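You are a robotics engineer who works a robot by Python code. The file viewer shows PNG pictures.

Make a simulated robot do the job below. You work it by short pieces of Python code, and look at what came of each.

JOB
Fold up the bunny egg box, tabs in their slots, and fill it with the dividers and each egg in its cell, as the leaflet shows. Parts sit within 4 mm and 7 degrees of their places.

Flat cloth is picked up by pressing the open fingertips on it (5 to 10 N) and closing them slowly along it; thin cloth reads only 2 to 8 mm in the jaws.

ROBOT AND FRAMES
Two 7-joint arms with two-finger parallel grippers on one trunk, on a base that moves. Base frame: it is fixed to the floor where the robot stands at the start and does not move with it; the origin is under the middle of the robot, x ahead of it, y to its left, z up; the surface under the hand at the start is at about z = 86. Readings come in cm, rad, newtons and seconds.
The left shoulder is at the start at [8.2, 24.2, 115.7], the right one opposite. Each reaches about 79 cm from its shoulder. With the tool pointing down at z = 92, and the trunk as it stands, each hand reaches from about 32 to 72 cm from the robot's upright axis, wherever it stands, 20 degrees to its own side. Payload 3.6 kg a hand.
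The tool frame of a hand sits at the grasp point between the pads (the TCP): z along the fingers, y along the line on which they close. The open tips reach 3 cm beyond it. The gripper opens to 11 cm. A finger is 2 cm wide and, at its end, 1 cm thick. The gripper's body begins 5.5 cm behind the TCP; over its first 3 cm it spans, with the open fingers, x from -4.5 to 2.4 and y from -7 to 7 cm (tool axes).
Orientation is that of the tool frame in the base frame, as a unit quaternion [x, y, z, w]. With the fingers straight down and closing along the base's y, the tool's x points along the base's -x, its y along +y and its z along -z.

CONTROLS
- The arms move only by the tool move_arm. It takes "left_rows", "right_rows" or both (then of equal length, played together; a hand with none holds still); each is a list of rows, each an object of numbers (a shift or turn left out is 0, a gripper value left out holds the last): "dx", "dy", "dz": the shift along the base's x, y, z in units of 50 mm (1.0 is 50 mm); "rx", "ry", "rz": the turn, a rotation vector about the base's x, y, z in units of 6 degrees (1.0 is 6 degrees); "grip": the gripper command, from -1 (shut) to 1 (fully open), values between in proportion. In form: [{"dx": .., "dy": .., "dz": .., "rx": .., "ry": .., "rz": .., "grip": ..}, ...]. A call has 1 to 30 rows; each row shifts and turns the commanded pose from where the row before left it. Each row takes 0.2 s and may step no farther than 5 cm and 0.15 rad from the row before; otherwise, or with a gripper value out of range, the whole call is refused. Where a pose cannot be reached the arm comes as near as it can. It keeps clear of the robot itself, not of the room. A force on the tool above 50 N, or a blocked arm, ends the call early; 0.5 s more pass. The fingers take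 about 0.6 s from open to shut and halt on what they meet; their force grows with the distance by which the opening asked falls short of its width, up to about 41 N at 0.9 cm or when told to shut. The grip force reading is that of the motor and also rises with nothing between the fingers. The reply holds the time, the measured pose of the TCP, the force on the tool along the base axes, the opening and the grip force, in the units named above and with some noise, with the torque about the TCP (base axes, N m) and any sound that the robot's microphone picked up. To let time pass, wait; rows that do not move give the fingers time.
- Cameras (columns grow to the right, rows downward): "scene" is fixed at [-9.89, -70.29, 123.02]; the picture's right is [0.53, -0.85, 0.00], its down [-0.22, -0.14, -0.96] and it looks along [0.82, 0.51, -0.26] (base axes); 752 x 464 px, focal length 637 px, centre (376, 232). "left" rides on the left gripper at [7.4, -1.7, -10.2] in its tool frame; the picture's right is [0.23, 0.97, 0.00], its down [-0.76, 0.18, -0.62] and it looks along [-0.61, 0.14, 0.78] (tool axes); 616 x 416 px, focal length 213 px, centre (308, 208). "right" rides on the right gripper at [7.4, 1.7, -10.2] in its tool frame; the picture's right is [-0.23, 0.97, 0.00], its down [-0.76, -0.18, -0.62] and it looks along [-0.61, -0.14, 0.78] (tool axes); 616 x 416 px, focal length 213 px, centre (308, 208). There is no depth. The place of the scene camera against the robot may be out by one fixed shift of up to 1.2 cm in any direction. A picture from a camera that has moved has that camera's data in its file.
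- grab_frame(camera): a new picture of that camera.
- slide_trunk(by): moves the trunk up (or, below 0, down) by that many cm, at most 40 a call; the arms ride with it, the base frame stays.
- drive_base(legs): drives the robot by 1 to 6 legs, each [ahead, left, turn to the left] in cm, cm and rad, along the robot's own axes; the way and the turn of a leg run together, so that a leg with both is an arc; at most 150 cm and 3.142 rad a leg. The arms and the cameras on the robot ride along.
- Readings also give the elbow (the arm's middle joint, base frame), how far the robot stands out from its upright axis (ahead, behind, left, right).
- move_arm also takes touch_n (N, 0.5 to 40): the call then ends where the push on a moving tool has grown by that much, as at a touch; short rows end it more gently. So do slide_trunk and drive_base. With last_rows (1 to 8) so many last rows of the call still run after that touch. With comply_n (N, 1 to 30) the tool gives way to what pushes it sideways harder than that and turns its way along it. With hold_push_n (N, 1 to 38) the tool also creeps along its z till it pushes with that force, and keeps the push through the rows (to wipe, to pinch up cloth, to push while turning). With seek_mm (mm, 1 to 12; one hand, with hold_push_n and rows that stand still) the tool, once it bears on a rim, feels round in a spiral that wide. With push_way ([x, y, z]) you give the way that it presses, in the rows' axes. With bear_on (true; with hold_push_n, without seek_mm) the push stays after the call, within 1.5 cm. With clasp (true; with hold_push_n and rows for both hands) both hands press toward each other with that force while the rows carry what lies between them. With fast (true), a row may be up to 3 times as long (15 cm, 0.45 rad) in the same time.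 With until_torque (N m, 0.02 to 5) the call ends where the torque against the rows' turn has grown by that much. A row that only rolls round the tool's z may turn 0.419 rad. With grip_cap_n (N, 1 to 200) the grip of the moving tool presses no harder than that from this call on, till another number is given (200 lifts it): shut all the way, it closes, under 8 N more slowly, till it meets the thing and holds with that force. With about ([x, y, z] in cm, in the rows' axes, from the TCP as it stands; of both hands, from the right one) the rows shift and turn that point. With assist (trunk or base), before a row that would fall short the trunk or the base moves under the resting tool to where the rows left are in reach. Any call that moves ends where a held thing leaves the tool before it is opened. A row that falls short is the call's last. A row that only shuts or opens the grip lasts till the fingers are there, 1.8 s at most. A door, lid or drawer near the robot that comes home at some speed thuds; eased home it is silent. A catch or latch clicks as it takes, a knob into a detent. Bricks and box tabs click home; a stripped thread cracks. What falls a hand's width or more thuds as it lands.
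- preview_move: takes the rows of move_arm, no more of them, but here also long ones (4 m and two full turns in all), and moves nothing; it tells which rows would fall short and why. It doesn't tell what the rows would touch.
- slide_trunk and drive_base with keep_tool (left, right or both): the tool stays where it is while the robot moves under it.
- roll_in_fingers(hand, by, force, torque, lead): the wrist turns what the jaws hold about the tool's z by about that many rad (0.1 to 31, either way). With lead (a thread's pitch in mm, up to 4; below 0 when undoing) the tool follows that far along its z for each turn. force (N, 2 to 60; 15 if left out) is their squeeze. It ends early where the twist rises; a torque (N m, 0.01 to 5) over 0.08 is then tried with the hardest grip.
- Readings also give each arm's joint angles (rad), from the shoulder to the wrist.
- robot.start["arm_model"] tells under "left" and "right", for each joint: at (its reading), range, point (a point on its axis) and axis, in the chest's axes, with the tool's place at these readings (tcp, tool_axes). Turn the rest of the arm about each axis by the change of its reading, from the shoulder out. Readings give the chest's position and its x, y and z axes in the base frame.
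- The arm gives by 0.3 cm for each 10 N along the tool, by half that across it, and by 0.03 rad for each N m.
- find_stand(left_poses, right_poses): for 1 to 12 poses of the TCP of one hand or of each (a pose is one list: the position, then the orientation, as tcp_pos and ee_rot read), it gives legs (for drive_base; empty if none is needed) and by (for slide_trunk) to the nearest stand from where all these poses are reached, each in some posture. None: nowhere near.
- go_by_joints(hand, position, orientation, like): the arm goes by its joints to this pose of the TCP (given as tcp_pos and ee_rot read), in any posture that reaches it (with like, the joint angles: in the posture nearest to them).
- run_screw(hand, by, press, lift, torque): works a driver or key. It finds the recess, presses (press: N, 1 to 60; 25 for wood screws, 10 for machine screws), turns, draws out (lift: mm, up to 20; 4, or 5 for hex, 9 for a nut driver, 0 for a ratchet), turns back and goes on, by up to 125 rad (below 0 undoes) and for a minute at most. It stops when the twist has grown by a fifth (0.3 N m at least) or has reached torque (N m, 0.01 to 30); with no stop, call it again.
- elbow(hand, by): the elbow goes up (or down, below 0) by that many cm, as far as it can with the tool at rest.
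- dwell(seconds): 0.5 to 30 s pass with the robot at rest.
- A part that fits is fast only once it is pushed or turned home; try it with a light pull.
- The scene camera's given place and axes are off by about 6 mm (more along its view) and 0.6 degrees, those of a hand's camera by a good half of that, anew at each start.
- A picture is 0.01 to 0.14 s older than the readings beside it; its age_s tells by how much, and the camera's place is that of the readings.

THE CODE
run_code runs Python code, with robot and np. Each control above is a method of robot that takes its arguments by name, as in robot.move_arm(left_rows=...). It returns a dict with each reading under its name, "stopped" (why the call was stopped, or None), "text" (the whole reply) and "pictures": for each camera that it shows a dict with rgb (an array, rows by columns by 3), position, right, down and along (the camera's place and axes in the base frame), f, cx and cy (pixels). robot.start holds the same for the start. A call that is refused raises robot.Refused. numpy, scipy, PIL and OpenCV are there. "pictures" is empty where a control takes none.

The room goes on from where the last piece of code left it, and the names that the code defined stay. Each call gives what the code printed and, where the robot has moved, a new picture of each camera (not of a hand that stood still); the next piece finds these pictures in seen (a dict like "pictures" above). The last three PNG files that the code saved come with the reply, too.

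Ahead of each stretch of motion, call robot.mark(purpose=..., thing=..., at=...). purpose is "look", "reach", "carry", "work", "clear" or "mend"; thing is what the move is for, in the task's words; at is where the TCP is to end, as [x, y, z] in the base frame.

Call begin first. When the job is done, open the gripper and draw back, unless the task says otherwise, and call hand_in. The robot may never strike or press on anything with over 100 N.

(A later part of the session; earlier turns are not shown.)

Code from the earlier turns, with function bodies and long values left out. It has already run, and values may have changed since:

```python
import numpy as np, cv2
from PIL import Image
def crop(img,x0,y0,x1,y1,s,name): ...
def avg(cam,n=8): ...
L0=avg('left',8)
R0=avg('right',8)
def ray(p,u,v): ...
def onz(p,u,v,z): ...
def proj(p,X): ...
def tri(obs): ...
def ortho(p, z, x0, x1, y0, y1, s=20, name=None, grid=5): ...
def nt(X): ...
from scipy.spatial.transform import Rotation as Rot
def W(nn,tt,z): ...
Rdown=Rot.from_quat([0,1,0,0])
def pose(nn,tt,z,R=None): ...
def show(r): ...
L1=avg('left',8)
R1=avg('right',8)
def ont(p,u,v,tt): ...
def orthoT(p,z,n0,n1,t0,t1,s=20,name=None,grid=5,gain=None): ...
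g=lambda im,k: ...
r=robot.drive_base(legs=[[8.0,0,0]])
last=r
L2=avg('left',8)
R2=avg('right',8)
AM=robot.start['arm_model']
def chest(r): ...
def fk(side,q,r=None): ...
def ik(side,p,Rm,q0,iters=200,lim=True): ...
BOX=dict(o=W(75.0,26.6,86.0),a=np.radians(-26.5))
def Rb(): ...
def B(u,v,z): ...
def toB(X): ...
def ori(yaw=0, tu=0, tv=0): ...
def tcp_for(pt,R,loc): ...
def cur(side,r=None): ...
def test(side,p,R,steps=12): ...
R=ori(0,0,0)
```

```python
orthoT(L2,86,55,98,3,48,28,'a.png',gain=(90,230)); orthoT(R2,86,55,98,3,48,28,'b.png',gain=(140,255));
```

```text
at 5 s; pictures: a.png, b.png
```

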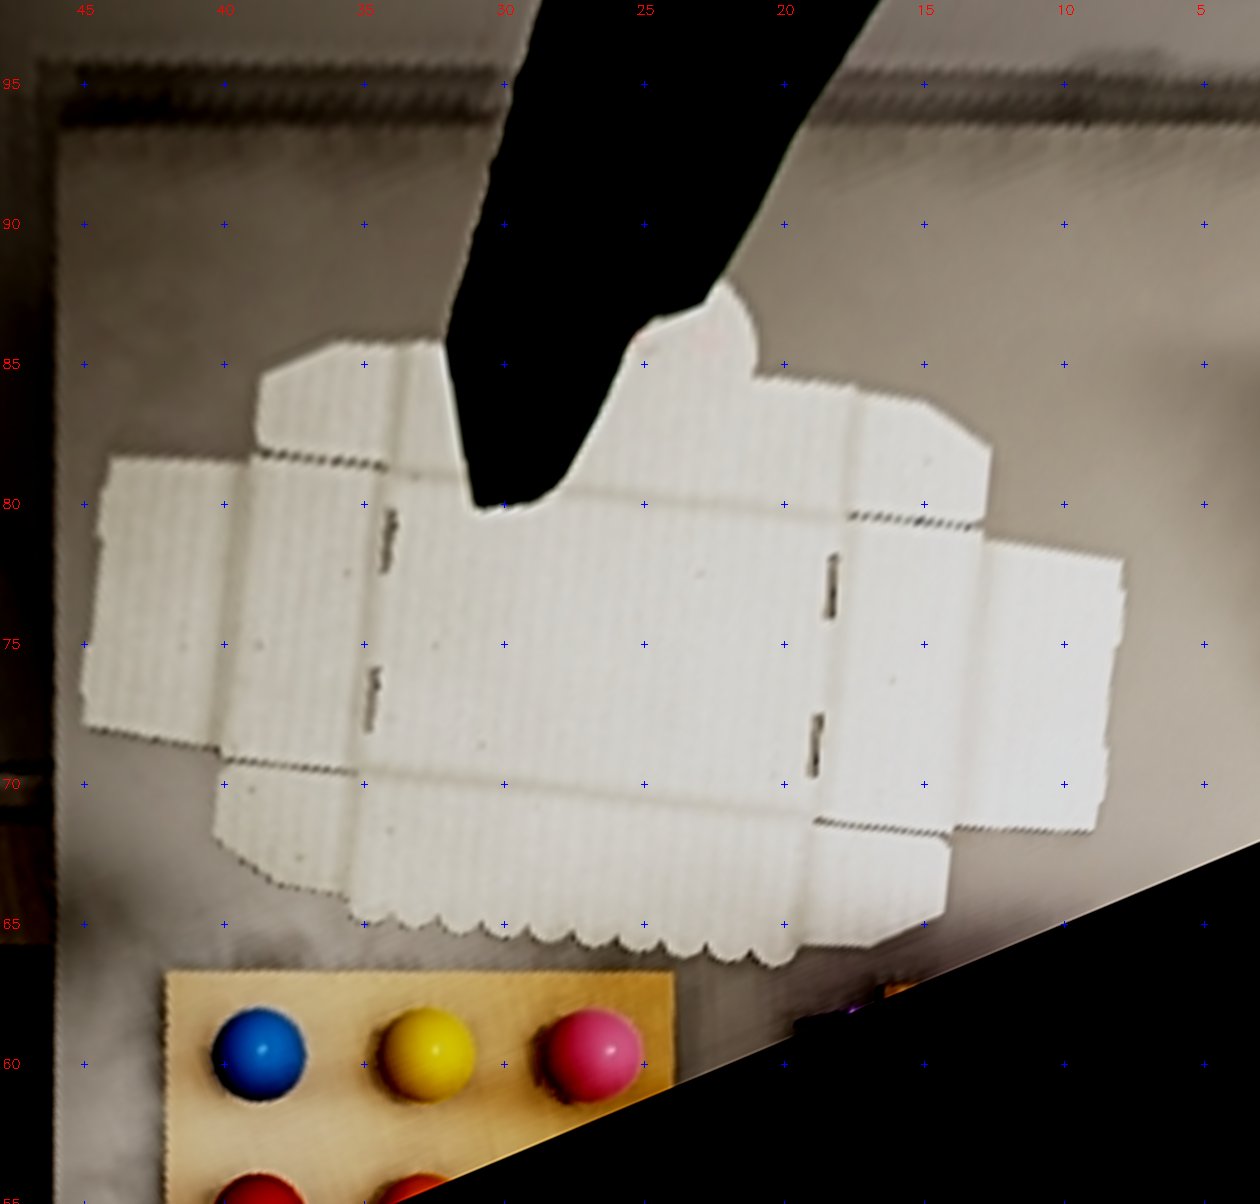

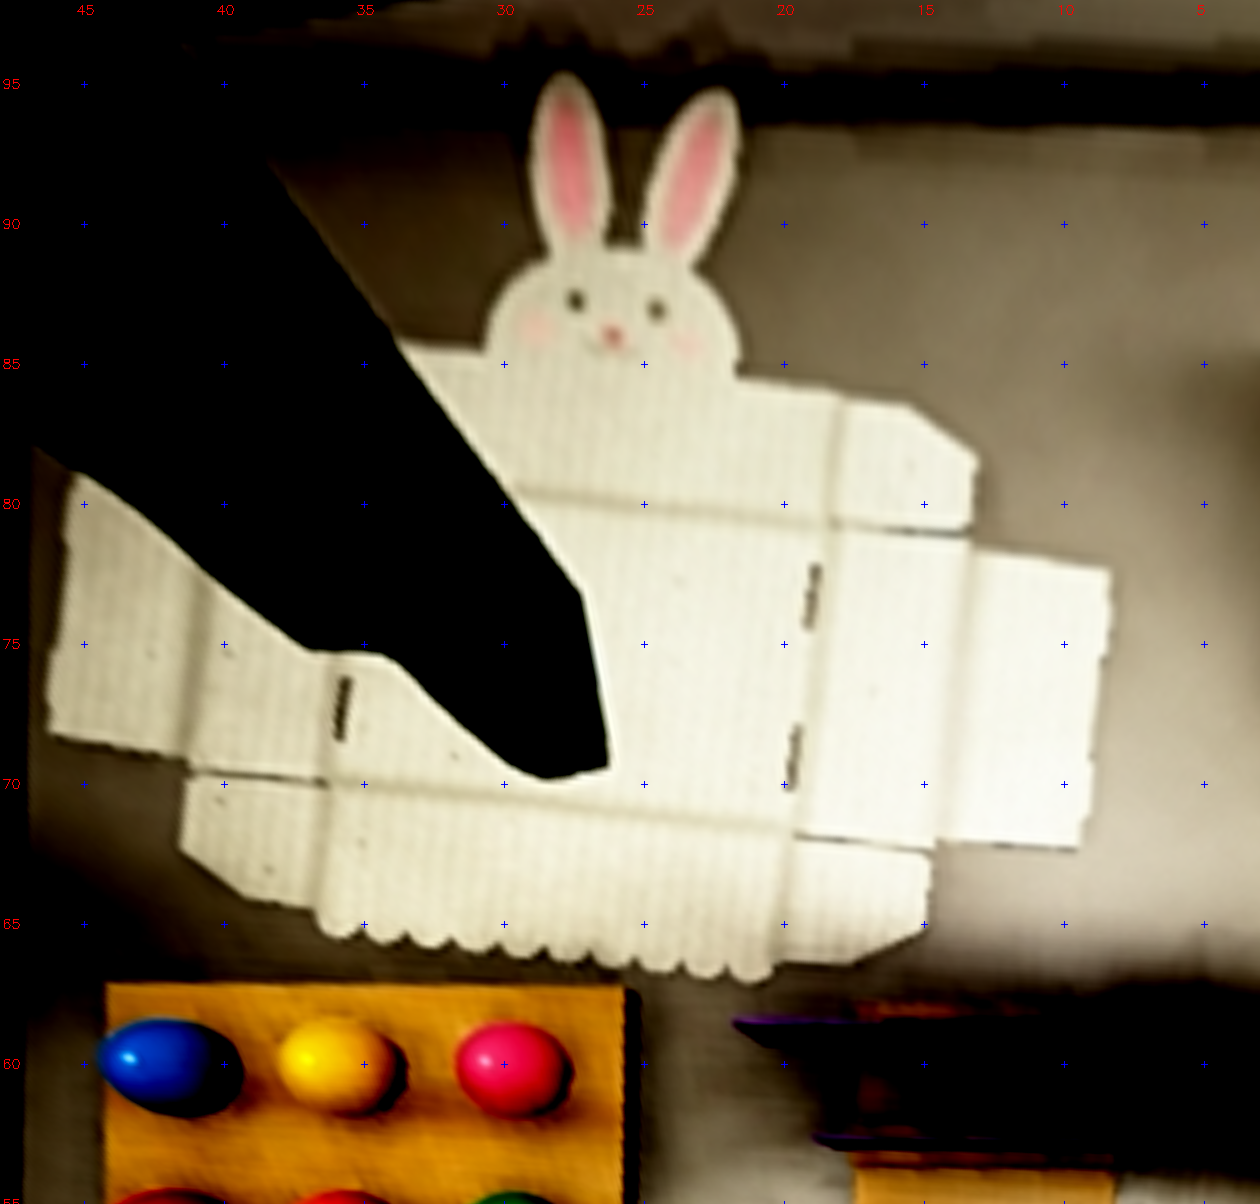

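```python
def g_of(w): return float(np.clip(w/5.5-1,-1,1))
def seg_rows(p0,R0_,p1,R1_,k,g0=None,g1=None,ease=True):
    rv=(R1_*R0_.inv()).as_rotvec(); rows=[]
    s=np.linspace(0,1,k+1)
    if ease and k>2: s=0.5*s+0.5*(1-np.cos(np.pi*s))/2
    for i in range(k):
        f=s[i+1]-s[i]; d=(p1-p0)*f/5; w=np.degrees(rv*f)/6
        row=dict(dx=d[0],dy=d[1],dz=d[2],rx=w[0],ry=w[1],rz=w[2])
        if g1 is not None: row['grip']=g1 if g0 is None else g0+(g1-g0)*s[i+1]
        rows.append({a:float(b) for a,b in row.items()})
    return rows
def nrows(p0,R0_,p1,R1_,step=3.0,ang=0.11):
    return max(1,int(np.ceil(max(np.linalg.norm(p1-p0)/step,np.linalg.norm((R1_*R0_.inv()).as_rotvec())/ang))))
Rh=ori(-90,0,-35); ph=tcp_for(B(0,-4.5,4),Rh,[-1,0,3]); print(toB(ph),Rh.apply([1,0,0]),toB(ph+Rh.apply([7.4,1.7,-10.2])))
q=test('right',ph,Rh); print([nt(x) for x in fk('right',q)[2]])
Rw=ori(-90,-3,0); pw=tcp_for(B(-11.1,6.6,6.5),Rw,[0,-3.5,3]); print(toB(pw))
q=test('left',pw,Rw); print([nt(x) for x in fk('left',q)[2]])
R=ori(-90,3,15); test('left',tcp_for(B(10.5,7,0),R,[0,3.5,3]),R);
```

```text
[-9.23824918e-15 -5.40157726e+00  7.03103257e+00] [0.36550385 0.73308731 0.57357644] [ 1.7        -5.19033179 19.63084905]
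right [ 1.53  0.62 -1.5   1.72 -1.91  1.1  -0.55] err 0.000 elbow [ 61.8 -16.1 110.1] every row is in reach
[array([ 31.9,   1.8, 115.7]), array([ 33.1,  -4.9, 115.7]), array([ 41.3,  -9. , 114.1]), array([ 61.8, -16.1, 110.1]), array([ 67.3,  -8.3, 109.2]), array([ 73.3,  10.4, 108.6]), array([ 73.6,  13.5, 104.1])]
[-7.7618045   6.6         9.67906445]
left [ 1.44  0.42 -1.22  1.76  2.11 -2.27  0.23] err 0.000 elbow [ 51.6  57.6 107.8] every row is in reach
[array([ 26.2,  36.1, 115.7]), array([ 25.1,  42.8, 115.7]), array([ 32.5,  47.9, 113.1]), array([ 51.6,  57.6, 107.8]), array([ 58.3,  50.8, 109.5]), array([ 67. ,  34.1, 114.7]), array([ 67.3,  34. , 109.2])]
left [ 1.52 -0.09 -1.06  0.35  1.87 -1.88 -0.86] err 0.000 elbow [ 55.9  42.6 110.1] every row is in reach
at 5 s; pictures: scene
```

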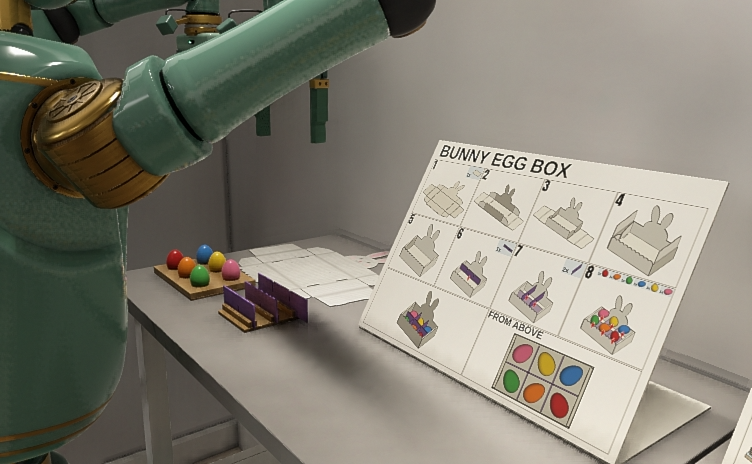

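```python
def mv(**kw):
    global last
    r=robot.move_arm(**kw); last=r; return r
def brief(r,sides=('left','right')):
    print('t',r['clock'],'stopped:',r['stopped'])
    for s in sides:
        p,R=cur(s,r); F=Rb().inv().apply(r[s+'_contact_force']); M=Rb().inv().apply(r[s+'_moment'])
        print(' ',s,'tcpB',np.round(toB(p),2),'z_ax',np.round((Rb().inv()*R).apply([0,0,1]),3),'F',np.round(F,1),'M',np.round(M,2),'w',r[s+'_width'],'gf',r[s+'_finger_force'],'q',np.round(r[s+'_joint angles'],2),'elb',nt(np.array(r[s+'_elbow'])))
    known=('clock','left_','right_','trunk','robot x','stands','chest')
    for l in r['text'].split('\n'):
        if not l.startswith(known): print('  >',l)
pl,Rl=cur('left'); pr,Rr=cur('right')
k=20
robot.mark(purpose='reach',thing='front wall of the bunny egg box',at=list(map(float,pw)))
r=mv(left_rows=seg_rows(pl,Rl,pw,Rw,k,1,g_of(7)),right_rows=seg_rows(pr,Rr,ph,Rh,k,1,g_of(3.5))); brief(r)
```

```text
t 9.9 stopped: None
  left tcpB [-8.04  6.62  9.64] z_ax [ 0.053 -0.002 -0.999] F [-0.6  0.  -0.8] M [0.04 0.01 0.  ] w 6.98 gf 0.0 q [ 1.45  0.43 -1.24  1.77  2.1  -2.24  0.22] elb [ 51.3  57.9 108.1]
  right tcpB [-0.04 -5.36  7.02] z_ax [-0.     0.572 -0.82 ] F [-1.1  0.4  0.3] M [0.01 0.   0.  ] w 3.51 gf 0.1 q [ 1.52  0.62 -1.49  1.72 -1.92  1.12 -0.56] elb [ 61.8 -16.1 109.8]
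  > left joints allow a turn about the tool's z of: [3.491, -3.665]
  > right joints allow a turn about the tool's z of: [4.189, -2.443]
at 10 s; pictures: scene, right, left
```

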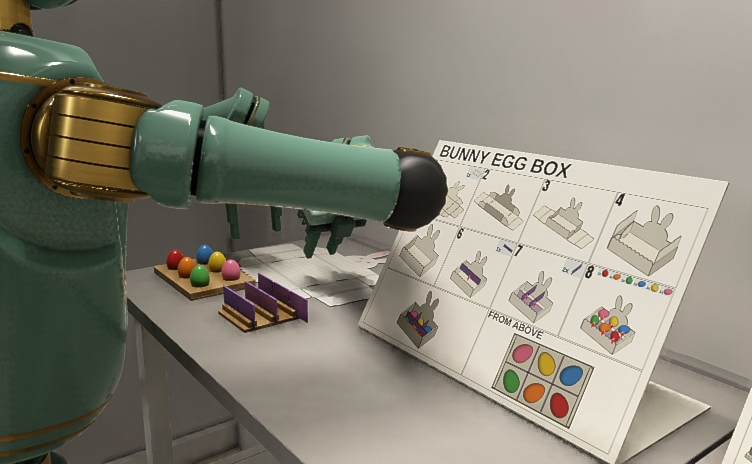

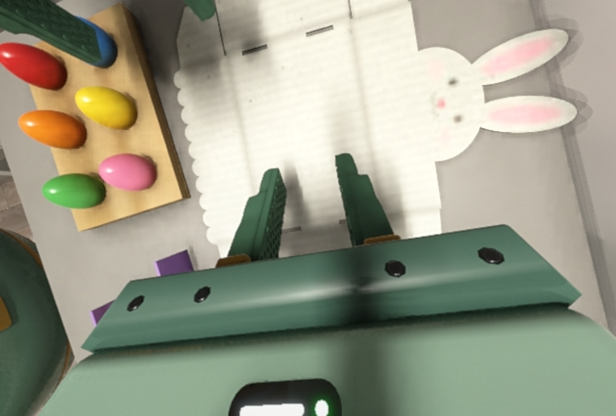

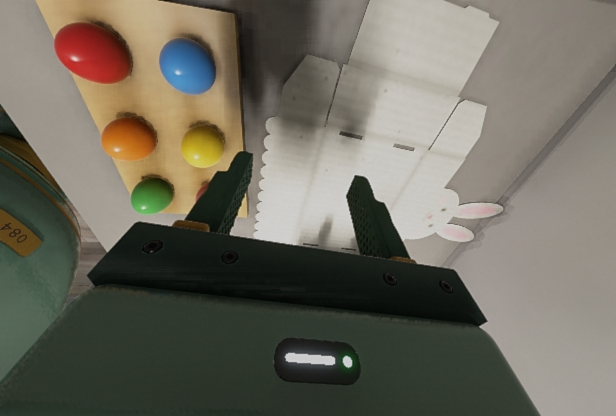

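```python
S3=avg('scene',4); L3=avg('left',8); R3=avg('right',8)
def orthoB(p,z,u0,u1,v0,v1,s=30,name=None,grid=2,gain=None):
    us=u1-(np.arange(int((u1-u0)*s))+.5)/s; vs=v1-(np.arange(int((v1-v0)*s))+.5)/s
    U,V=np.meshgrid(us,vs,indexing='ij')
    X=BOX['o']+np.stack([U,V,np.full_like(U,z)],-1)@Rb().as_matrix().T
    uv=proj(p,X).astype(np.float32)
    im=cv2.remap(p.get('rgbf',p['rgb']).astype(np.float32),uv[...,0]-.5,uv[...,1]-.5,cv2.INTER_CUBIC)
    if gain: im=(im-gain[0])*255/(gain[1]-gain[0])
    im=np.ascontiguousarray(np.clip(im,0,255).astype(np.uint8))
    if grid:
        for x in np.arange(np.ceil(u0/grid)*grid,u1,grid):
            r=int((u1-x)*s); cv2.putText(im,'%g'%x,(2,r+4),0,0.45,(255,0,0),1)
            for y in np.arange(np.ceil(v0/grid)*grid,v1,grid):
                c=int((v1-y)*s); cv2.drawMarker(im,(c,r),(0,0,255),cv2.MARKER_CROSS,5,1)
        for y in np.arange(np.ceil(v0/grid)*grid,v1,grid):
            c=int((v1-y)*s); cv2.putText(im,'%g'%y,(c-8,14),0,0.45,(255,0,0),1)
    if name: Image.fromarray(im).save(name)
    return im
orthoB(L3,0.2,-16,22,-12,22,32,'a.png',gain=(40,230)); orthoB(R3,0.2,-16,22,-12,22,32,'b.png',gain=(80,255));
```

```text
at 10 s; pictures: a.png, b.png
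```

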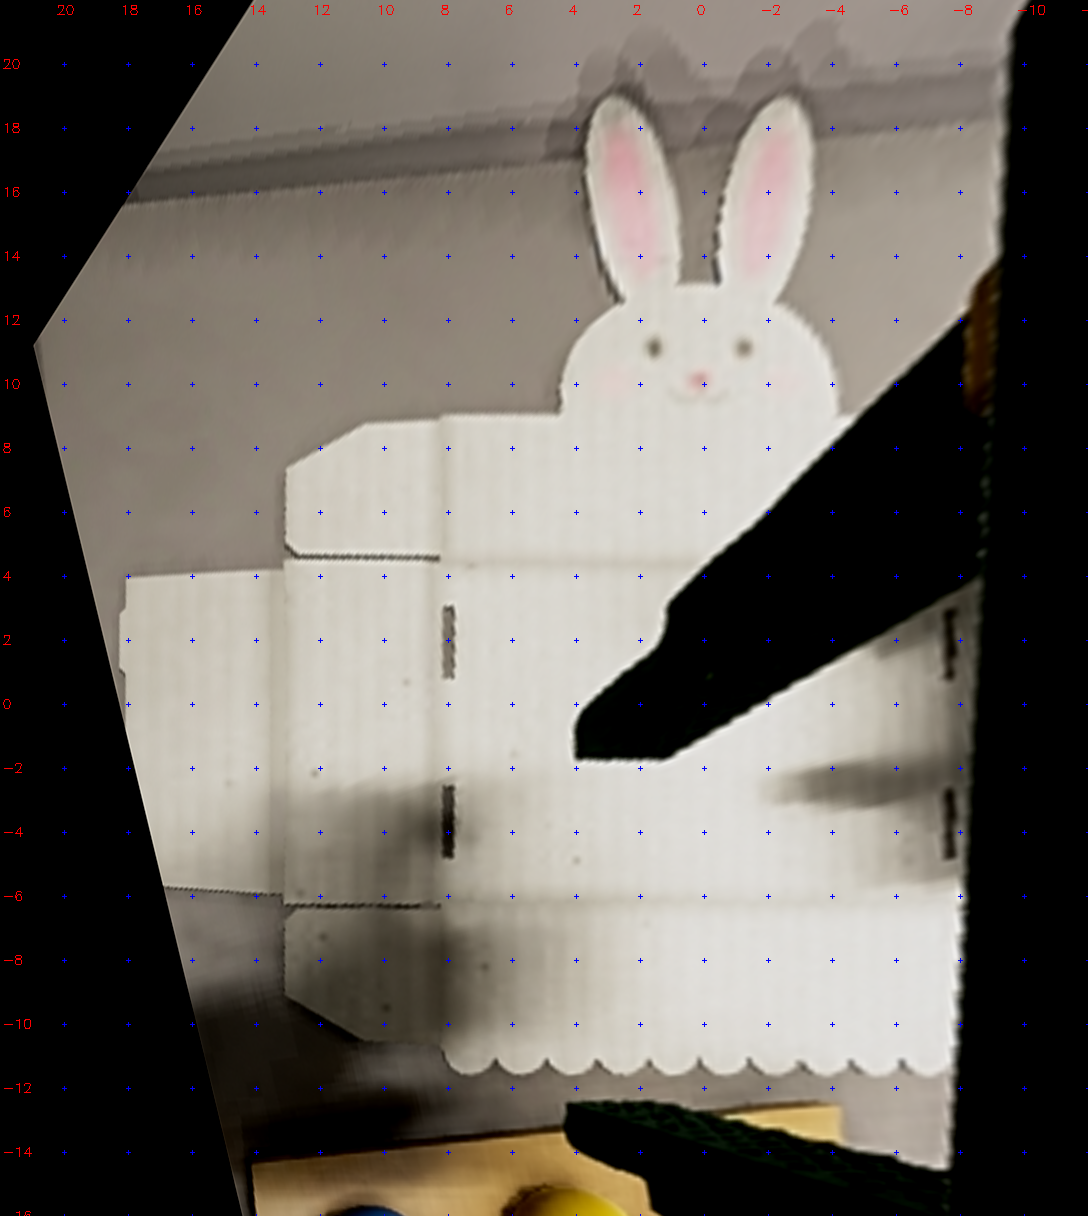

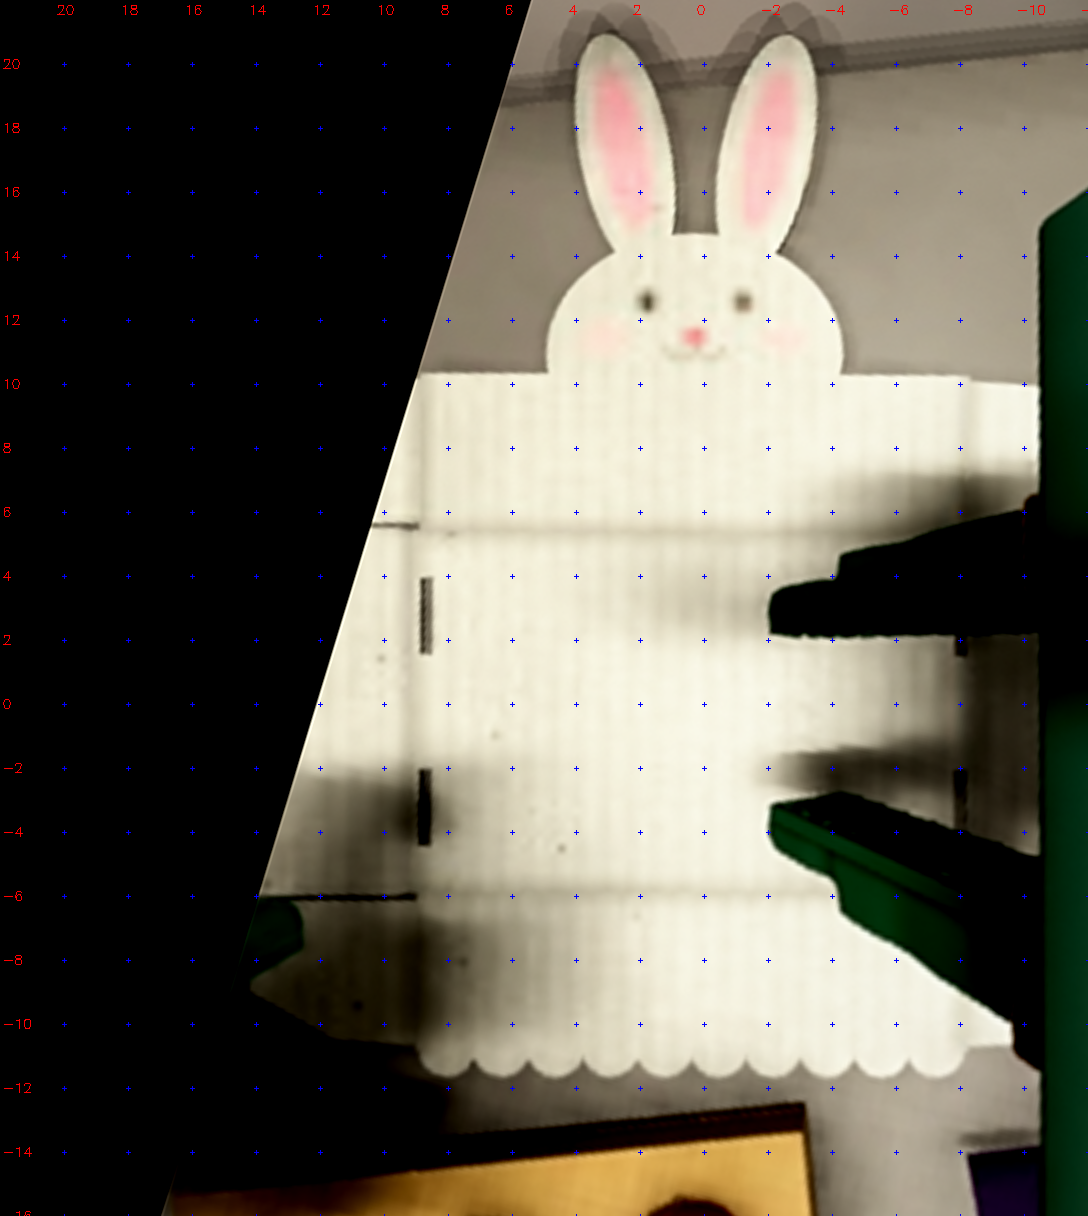

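```python
for i in range(3):
    r=robot.grab_frame(camera='left'); p=r['pictures']['left']; print(np.round(p['position'],3),np.round(p['along'],5),[k for k in r.keys()][:8])
views=dict(L0=L0,L1=L1,L2=L2,L3=L3,R0=R0,R1=R1,R2=R2,R3=R3)
ims=[orthoB(views[k],0.2,-14,22,-21,21,15,grid=0) for k in ['L0','L1','L2','L3','R0','R1','R2','R3']]
Image.fromarray(np.vstack([np.hstack(ims[:2]),np.hstack(ims[2:4])])).save('a.png')
Image.fromarray(np.vstack([np.hstack(ims[4:6]),np.hstack(ims[6:])])).save('b.png')
orthoB(L2,0.2,-14,22,-21,21,30,'c.png',gain=(90,230));
```

```text
[ 76.6   15.85 105.77] [-0.1062 -0.6266 -0.7721] ['stopped', 'text', 'taken', 'pictures']
[ 76.6   15.85 105.77] [-0.1062 -0.6266 -0.7721] ['stopped', 'text', 'taken', 'pictures']
[ 76.6   15.85 105.77] [-0.1062 -0.6266 -0.7721] ['stopped', 'text', 'taken', 'pictures']
at 10 s; pictures: a.png, b.png, c.png
```

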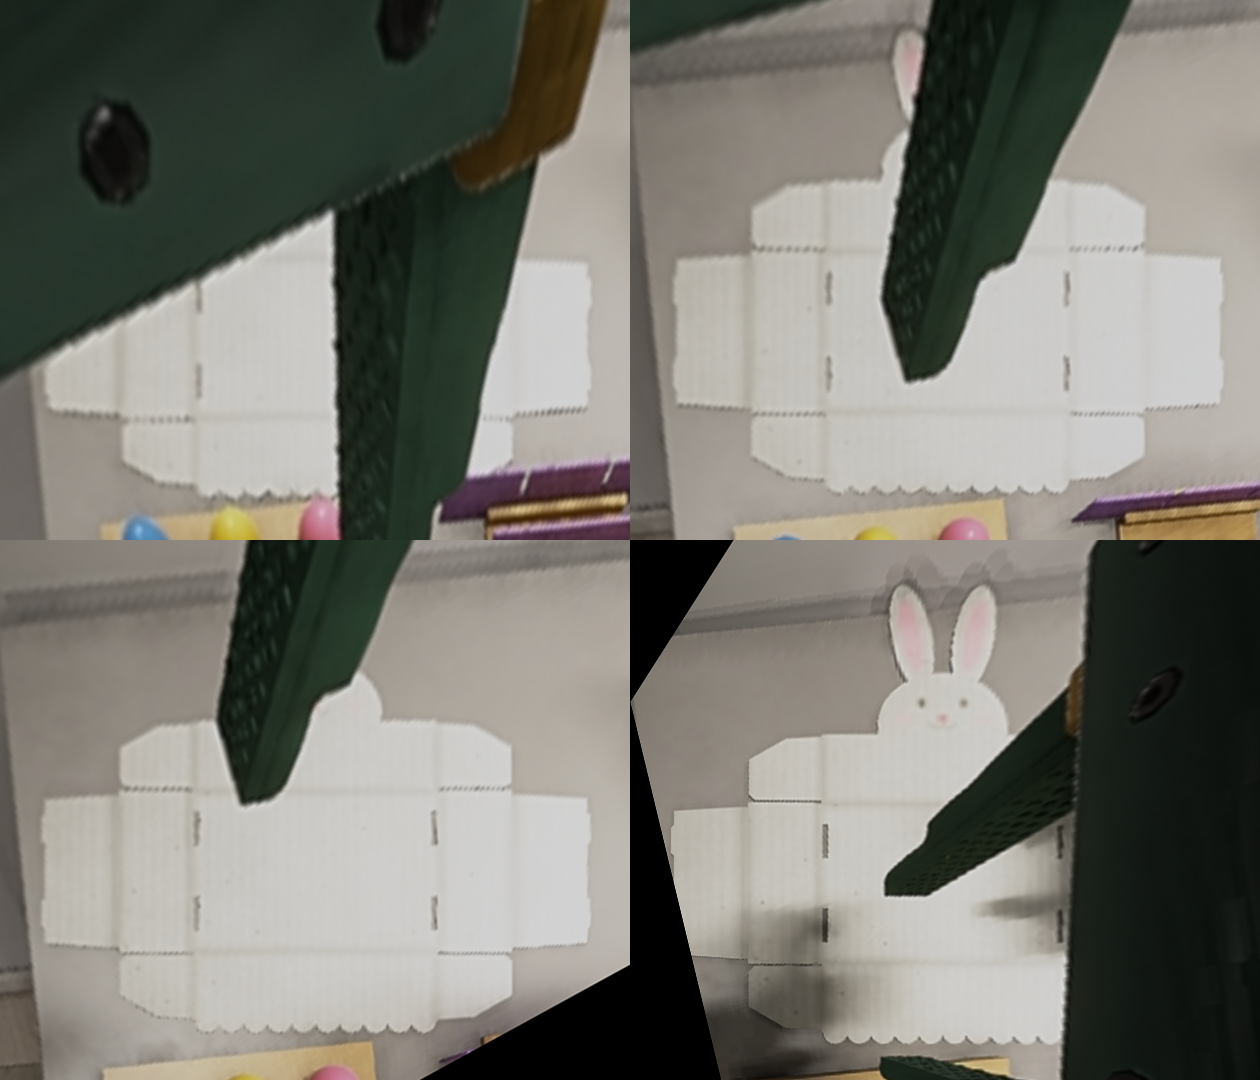

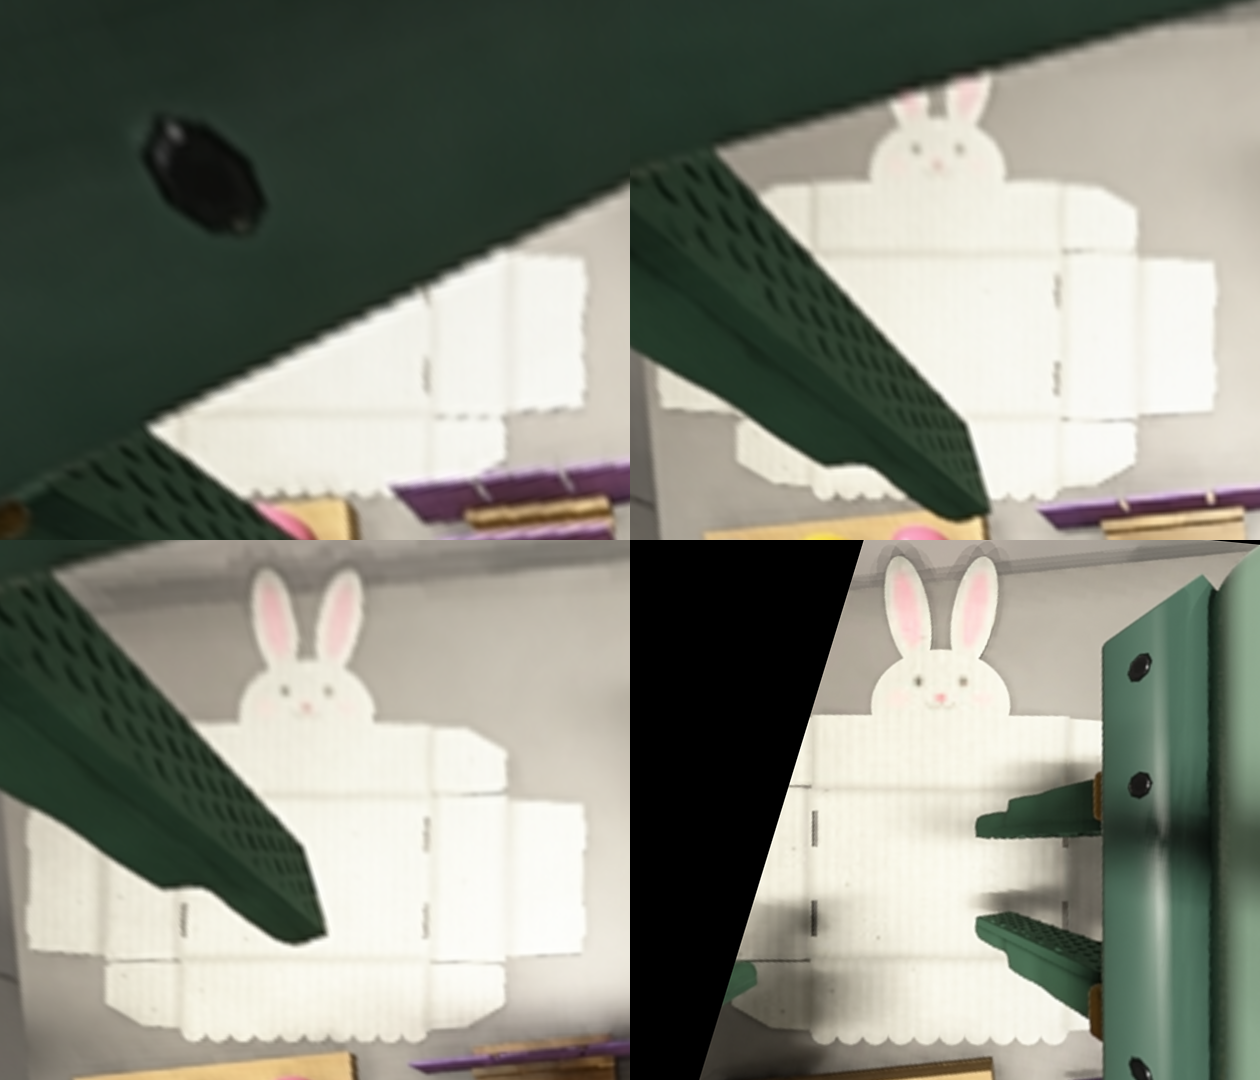

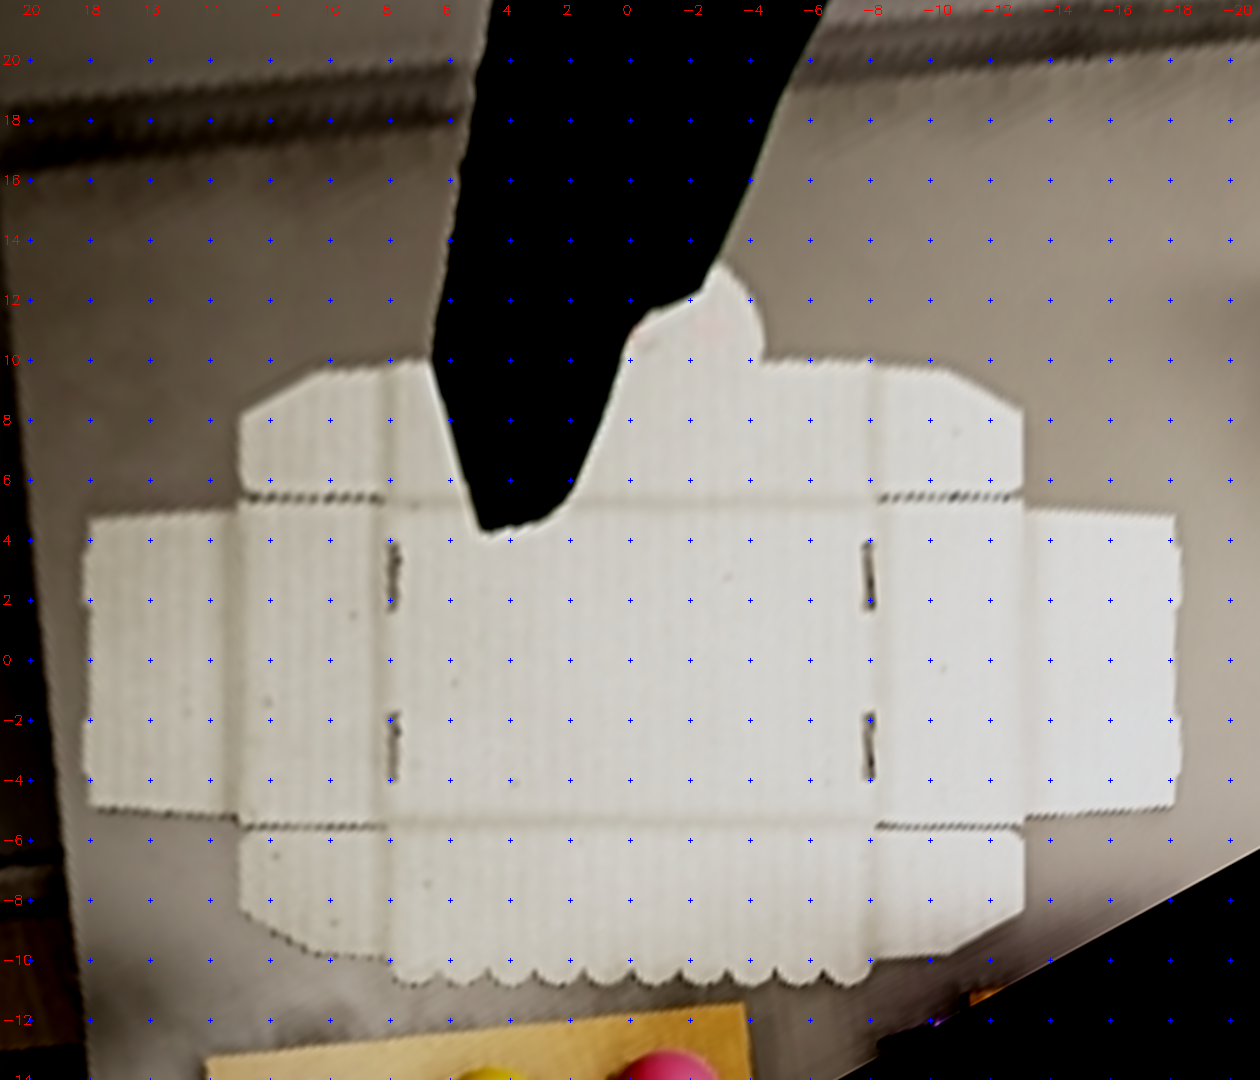

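```python
from scipy.optimize import least_squares
SC=20; EXT=(-16,23,-22,22)
def hp(p):
    im=orthoB(p,0.2,*EXT,SC,grid=0).astype(np.float32); g_=im[...,2]*0.7+im[...,1]*0.3
    l=np.log(g_+15); return cv2.GaussianBlur(l,(0,0),2.0)-cv2.GaussianBlur(l,(0,0),9), g_
def uv2px(u,v): return np.array([(EXT[3]-v)*SC,(EXT[1]-u)*SC])
def px2uv(x,y): return np.array([EXT[1]-y/SC,EXT[3]-x/SC])
feats={'sBL':(2.8,7.9,'L2'),'sBR':(2.8,-7.95,'L2'),'sFL':(-2.85,7.9,'L2'),'sFR':(-2.85,-7.95,'L2'),
'cBL':(5.45,8.2,'L2'),'cBR':(5.45,-8.3,'L2'),'cFL':(-5.5,8.2,'L2'),'cFR':(-5.5,-8.3,'L2'),
'oBL':(5.4,13,'L2'),'oBR':(5.4,-13.1,'L2'),'oFL':(-5.5,13,'L2'),'oFR':(-5.5,-13.1,'L2'),
'iBL':(4.7,18,'L2'),'iBR':(4.8,-18.1,'L2'),'iFL':(-4.9,18,'L2'),'iFR':(-4.9,-18.1,'L2'),
'fBL':(8.2,13,'L2'),'fBR':(8.3,-13.1,'L2'),'fFL':(-8.4,13,'L2'),'fFR':(-8.4,-13.1,'L2'),
'wFL':(-10,8.0,'L2'),'wFR':(-10,-8.1,'L2'),'hR':(10,-4.4,'L2'),
'hL':(10.35,4.9,'R3'),'eL':(12.6,1.75,'R3'),'eR':(12.6,-1.2,'R3'),'nose':(11.5,0.3,'R3'),'rL':(14.1,2.8,'R3'),'rR':(14.1,-2.3,'R3'),'tL':(20.5,3.0,'R3'),'tR':(20.5,-2.6,'R3')}
def collect(views):
    H={k:hp(p) for k,p in views.items()}; obs=[]
    for f,(u,v,ref) in feats.items():
        hw=int((1.45 if f[0]=='s' else 0.6 if f in('eL','eR','nose') else 0.95)*SC); c=np.round(uv2px(u,v)).astype(int)
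        T=H[ref][0][c[1]-hw:c[1]+hw,c[0]-hw:c[0]+hw]
        for k in views:
            sw=int((2.0 if ref=='R3' and k=='L3' else 1.4)*SC); x0=max(0,c[0]-hw-sw); y0=max(0,c[1]-hw-sw)
            I=H[k][0][y0:c[1]+hw+sw,x0:c[0]+hw+sw]; m=cv2.matchTemplate(I,T,cv2.TM_CCOEFF_NORMED)
            j,i=np.unravel_index(m.argmax(),m.shape)
            if m.max()<0.72 or not(0<j<m.shape[0]-1 and 0<i<m.shape[1]-1): continue
            sp=lambda a,b,c_:(a-c_)/(2*(a-2*b+c_))
            x=x0+i+hw+sp(*m[j,i-1:i+2]); y=y0+j+hw+sp(*m[j-1:j+2,i])
            if H[k][1][int(y)-hw:int(y)+hw,int(x)-hw:int(x)+hw].min()<45 and f[0] not in 'sc': continue
            q=px2uv(x,y); obs.append((k,f,proj(views[k],B(q[0],q[1],0.2)),m.max()))
    return obs
obs=collect(views)
print({k:sum(o[0]==k for o in obs) for k in views})
def corr(p,c):
    A=np.array([p['right'],p['down'],p['along']],float).T
    U_,_,Vt=np.linalg.svd(A); A=U_@Vt
    A2=A@Rot.from_rotvec(c[3:6]).as_matrix(); q=dict(p)
    q['position']=np.array(p['position'])+A@c[:3]; q['right'],q['down'],q['along']=A2.T; return q
fn=list(feats); vn=list(views)
def unpack(x):
    return dict(L=x[0:6],R=x[6:12]),x[12],x[13:13+2*len(fn)].reshape(-1,2),x[13+2*len(fn):].reshape(-1,6)
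def res(x):
    C,z0,P_,E=unpack(x); cv={k:corr(corr(views[k],E[i]),C[k[0]]) for i,k in enumerate(vn)}; out=[]
    for k,f,px,_ in obs: out+=list((proj(cv[k],B(*P_[fn.index(f)],z0))-px)/0.3)
    for c in C.values(): out+=list(c[:3]/0.35)+list(c[3:]/0.006)
    out+=list((E[:,:3]/0.04).ravel())+list((E[:,3:]/0.001).ravel())
    return np.array(out)
x0=np.r_[np.zeros(12),0.2,np.array([feats[f][:2] for f in fn]).ravel(),np.zeros(6*len(vn))]
s=least_squares(res,x0,loss='cauchy',f_scale=1.5); C,z0,P_,E=unpack(s.x)
print({k:(np.round(c[:3],2),np.round(np.degrees(c[3:]),2)) for k,c in C.items()},'z0',z0)
rr=res(s.x)[:2*len(obs)].reshape(-1,2)*0.3
for k in vn: print(k,np.round(np.median([np.linalg.norm(a) for a,o in zip(rr,obs) if o[0]==k] or [0]),2),[o[1] for a,o in zip(rr,obs) if o[0]==k and np.linalg.norm(a)>1],np.round(E[vn.index(k)][:3],2))
print({f:tuple(np.round(p,2)) for f,p in zip(fn,P_)})
```

```text
{'L0': 9, 'L1': 22, 'L2': 23, 'L3': 16, 'R0': 6, 'R1': 21, 'R2': 26, 'R3': 14}
{'L': (array([ 0.43, -0.15, -0.33]), array([-0.3 ,  0.08,  0.15])), 'R': (array([-0.23, -0.24,  0.89]), array([-0.17,  0.3 ,  0.12]))} z0 0.19715369208659836
L0 0.17 [] [-0.01  0.01  0.  ]
L1 0.15 [] [ 0.02 -0.01  0.03]
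L2 0.13 [] [-0.   -0.01 -0.04]
L3 0.13 ['iBL'] [-0.  0. -0.]
R0 0.24 ['eL'] [ 0.01  0.   -0.  ]
R1 0.18 [] [ 0. -0.  0.]
R2 0.13 [] [-0.04  0.01 -0.  ]
R3 0.11 ['cBL'] [ 0.01 -0.01  0.01]
{'sBL': (np.float64(2.53), np.float64(8.21)), 'sBR': (np.float64(2.49), np.float64(-7.7)), 'sFL': (np.float64(-3.15), np.float64(8.24)), 'sFR': (np.float64(-3.22), np.float64(-7.66)), 'cBL': (np.float64(5.26), np.float64(8.48)), 'cBR': (np.float64(5.16), np.float64(-8.05)), 'cFL': (np.float64(-5.78), np.float64(8.53)), 'cFR': (np.float64(-5.86), np.float64(-8.05)), 'oBL': (np.float64(5.19), np.float64(13.34)), 'oBR': (np.float64(5.08), np.float64(-12.87)), 'oFL': (np.float64(-5.82), np.float64(13.4)), 'oFR': (np.float64(-5.89), np.float64(-12.83)), 'iBL': (np.float64(4.53), np.float64(18.38)), 'iBR': (np.float64(4.46), np.float64(-17.9)), 'iFL': (np.float64(-5.16), np.float64(18.34)), 'iFR': (np.float64(-5.31), np.float64(-17.83)), 'fBL': (np.float64(8.06), np.float64(13.31)), 'fBR': (np.float64(7.99), np.float64(-12.91)), 'fFL': (np.float64(-8.73), np.float64(13.39)), 'fFR': (np.float64(-8.79), np.float64(-12.81)), 'wFL': (np.float64(-10.41), np.float64(8.39)), 'wFR': (np.float64(-10.35), np.float64(-7.84)), 'hR': (np.float64(9.75), np.float64(-4.15)), 'hL': (np.float64(9.77), np.float64(4.6)), 'eL': (np.float64(11.92), np.float64(1.6)), 'eR': (np.float64(11.92), np.float64(-1.22)), 'nose': (np.float64(10.87), np.float64(0.22)), 'rL': (np.float64(13.36), np.float64(2.61)), 'rR': (np.float64(13.37), np.float64(-2.29)), 'tL': (np.float64(19.51), np.float64(2.79)), 'tR': (np.float64(19.52), np.float64(-2.57))}
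at 10 s; pictures: none, as the robot has not moved
```

```python
CAL=dict(left=C['L'].copy(),right=C['R'].copy())
BOX0=dict(BOX)
FW={f:B(*p,z0) for f,p in zip(fn,P_)}
BOX=dict(o=B(-0.335,0.26,0),a=BOX['a']-np.radians(0.25))
def snap(cam,n_=4):
    p=avg(cam,n_); return corr(p,CAL[cam]) if cam in CAL else p
Lc=corr(L3,CAL['left']); Rc=corr(R3,CAL['right'])
def overlay(p,pts=(),lines=(),box=None,s=4,name=None,gam=0.8):
    x0,y0,x1,y1=box or (0,0,p['rgb'].shape[1],p['rgb'].shape[0])
    im=(np.clip(p.get('rgbf',p['rgb'])[y0:y1,x0:x1]/255.,0,1)**gam*255).astype(np.uint8)
    im=cv2.resize(im,None,fx=s,fy=s,interpolation=cv2.INTER_CUBIC)
    f=lambda X:tuple(np.round((proj(p,X)-[x0,y0])*s*16-8).astype(int).tolist())
    for X in pts: cv2.circle(im,f(X),32,(255,0,0),-1,cv2.LINE_AA,4)
    for L in lines:
        for a,b in zip(L[:-1],L[1:]): cv2.line(im,f(a),f(b),(255,0,255),1,cv2.LINE_AA,4)
    if name: Image.fromarray(im).save(name)
    return im
def tips(side,r=None):
    r=r or last; p,R=cur(side,r); w=r[side+'_width']/2
    return [p+R.apply([x,y,3]) for y in(-w,w) for x in (-1,1)]
overlay(Lc,tips('left'),box=(200,120,420,260),s=5,name='a.png',gam=0.6); overlay(Rc,tips('right'),box=(220,120,420,260),s=5,name='b.png',gam=0.6)
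orthoB(Lc,0.2,-16,12,-4,20,45,'c.png',grid=1,gain=(30,230));
```

```text
at 10 s; pictures: a.png, b.png, c.png
```

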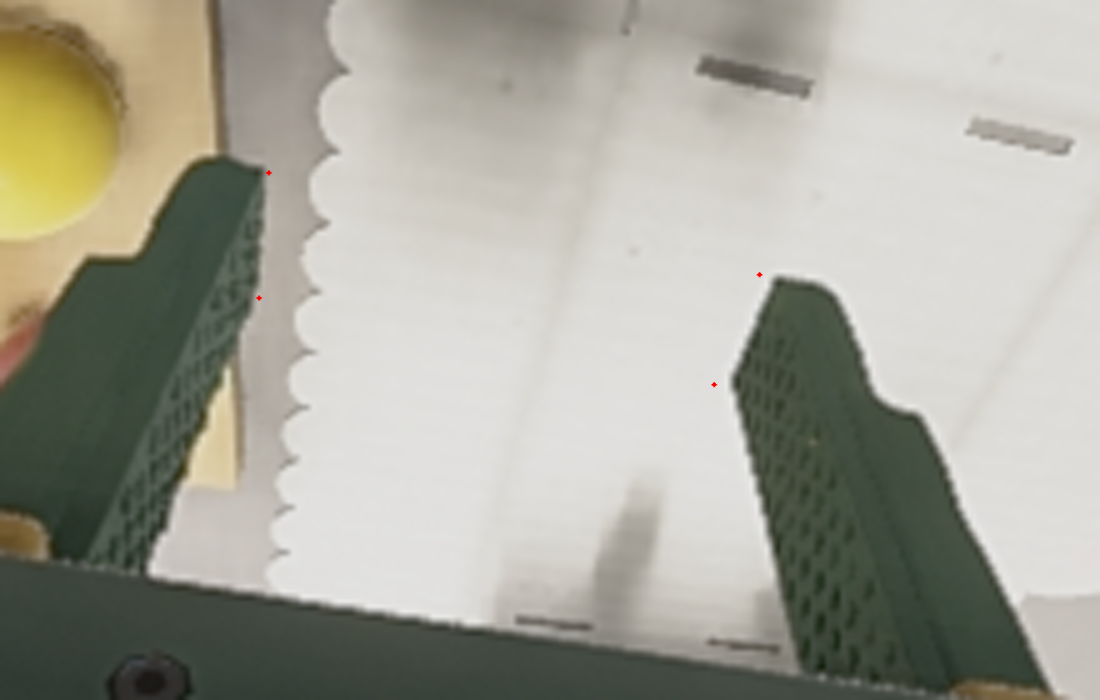

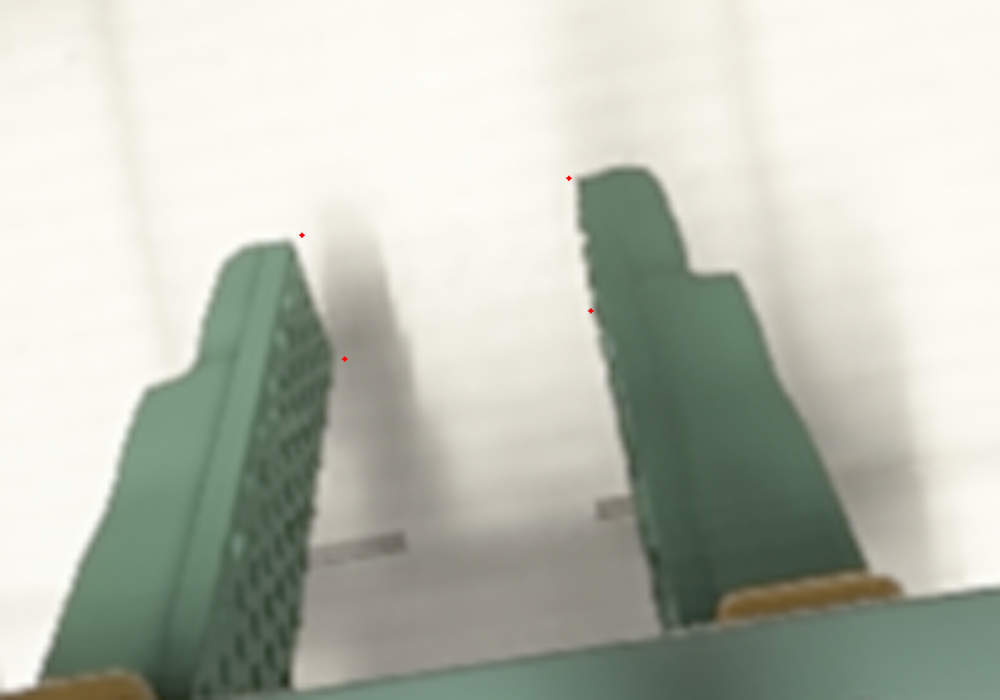

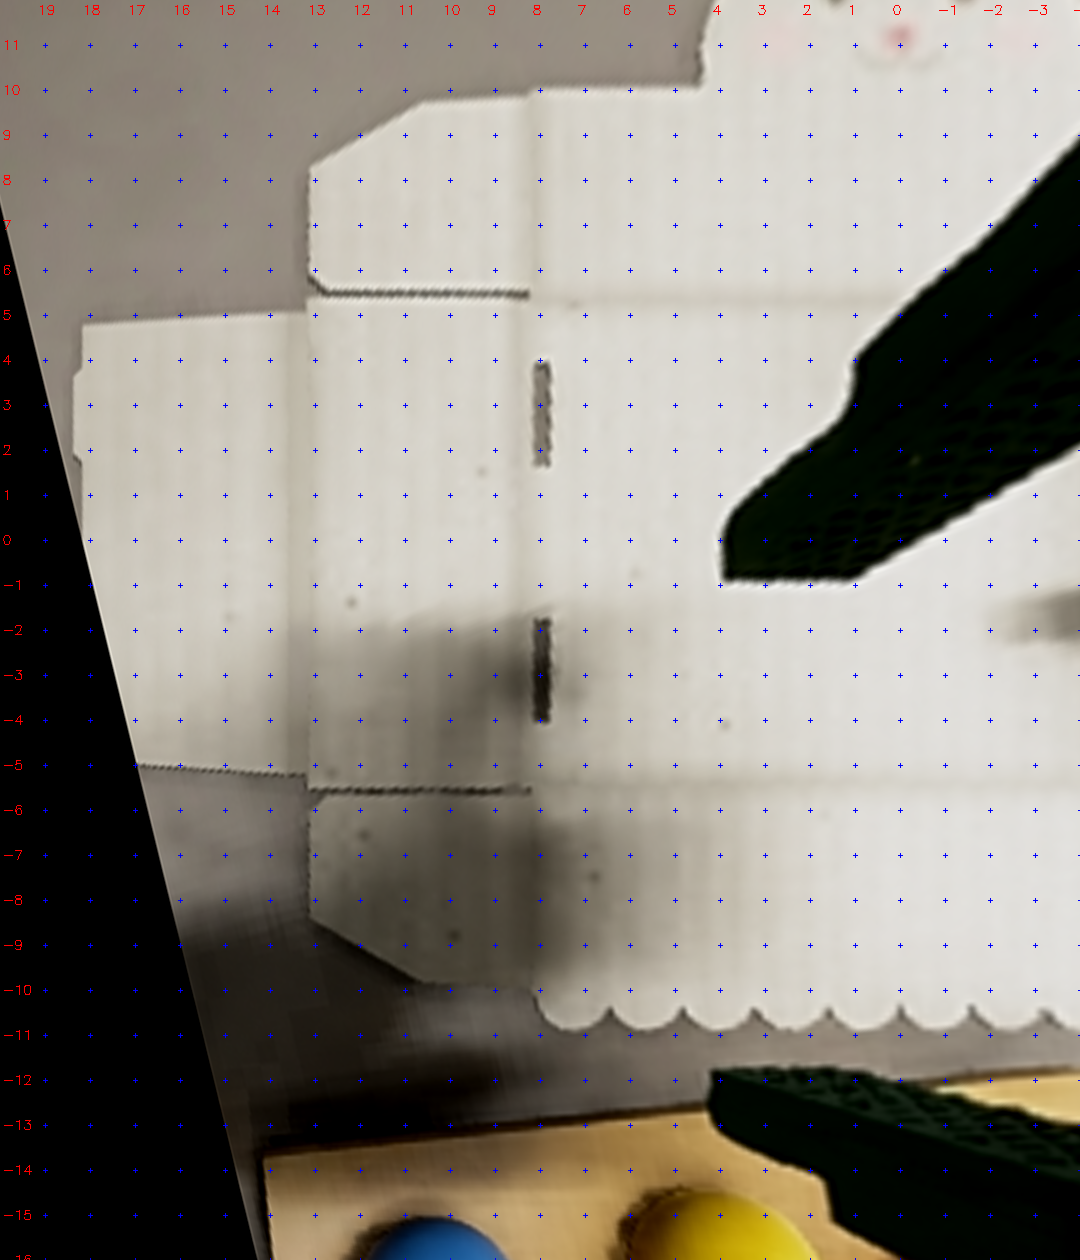

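```python
def pad(rows,k): return rows+[{}]*(k-len(rows)) if len(rows)<k else rows
Z0=dict(dx=0.0,dy=0.0,dz=0.0)
def goto(side,p,R,w=None,step=3.0,ang=0.11,k=None,**kw):
    p0,R0_=cur(side); k=k or nrows(p0,R0_,p,R,step,ang)
    return mv(**{side+'_rows':seg_rows(p0,R0_,p,R,k,None if w is None else g_of(last[side+'_width']),None if w is None else g_of(w))},**kw)
def tipB(side,loc,r=None):
    p,R=cur(side,r); return np.round(toB(p+R.apply(loc)),2)
Rh=ori(-90,0,-35); ph=tcp_for(B(0,-4.5,0.65),Rh,[-1,0,3])
Rw=ori(-90,-3,0); pw=tcp_for(B(-11.3,6.5,2.2),Rw,[0,-3.5,3])
pl,Rl=cur('left'); pr,Rr=cur('right')
robot.mark(purpose='reach',thing='floor and front wall of the bunny egg box',at=list(map(float,pw)))
r=mv(left_rows=seg_rows(pl,Rl,pw,Rw,4),right_rows=seg_rows(pr,Rr,ph,Rh,4)); brief(r)
print(tipB('left',[0,-3.5,3]),tipB('right',[-1,-2,3]),tipB('right',[-1,2,3]))
robot.mark(purpose='work',thing='hold the box floor down',at=list(map(float,ph-[0,0,.45])))
r=mv(right_rows=[Z0]*5,hold_push_n=18,push_way=[0,0,-1],bear_on=True); brief(r)
print(tipB('left',[0,-3.5,3]),tipB('right',[-1,-2,3]),tipB('right',[-1,2,3]))
Lc=snap('left'); overlay(Lc,tips('left'),box=(180,100,420,260),s=5,name='a.png',gam=0.6);
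```

```text
t 11.3 stopped: None
  left tcpB [-7.98  6.42  5.48] z_ax [ 0.054  0.004 -0.999] F [ 0.7 -0.2  0. ] M [-0.02 -0.    0.04] w 6.98 gf 0.0 q [ 1.33  0.43 -1.22  1.76  1.97 -2.22  0.16] elb [ 50.4  57.7 104.9]
  right tcpB [-0.16 -5.48  3.65] z_ax [-0.001  0.572 -0.82 ] F [0.2 0.2 0.1] M [-0.03  0.01 -0.03] w 3.51 gf 0.1 q [ 1.46  0.61 -1.51  1.7  -1.96  1.06 -0.54] elb [ 61.3 -15.8 107.8]
  > left joints allow a turn about the tool's z of: [3.491, -3.491]
  > right joints allow a turn about the tool's z of: [4.189, -2.443]
[-11.31   6.43   2.29] [-2.17 -4.58  0.62] [ 1.83 -4.59  0.61]
t 12.5 stopped: None
  left tcpB [-8.13  6.36  5.4 ] z_ax [ 0.053  0.002 -0.999] F [ 0.3 -0.1  1.2] M [ 0.   -0.02  0.02] w 6.98 gf 0.0 q [ 1.33  0.43 -1.22  1.76  1.97 -2.22  0.16] elb [ 50.4  57.7 104.9]
  right tcpB [-0.09 -5.58  3.24] z_ax [ 0.002  0.581 -0.814] F [-2.  -2.5 17.2] M [ 0.12  0.09 -0.03] w 3.49 gf 0.1 q [ 1.44  0.61 -1.5   1.69 -1.96  1.04 -0.55] elb [ 61.2 -15.8 107.5]
  > right joints allow a turn about the tool's z of: [4.189, -2.443]
[-11.47   6.37   2.22] [-2.08 -4.65  0.21] [ 1.92 -4.65  0.22]
at 13 s; pictures: scene, right, left, a.png
```

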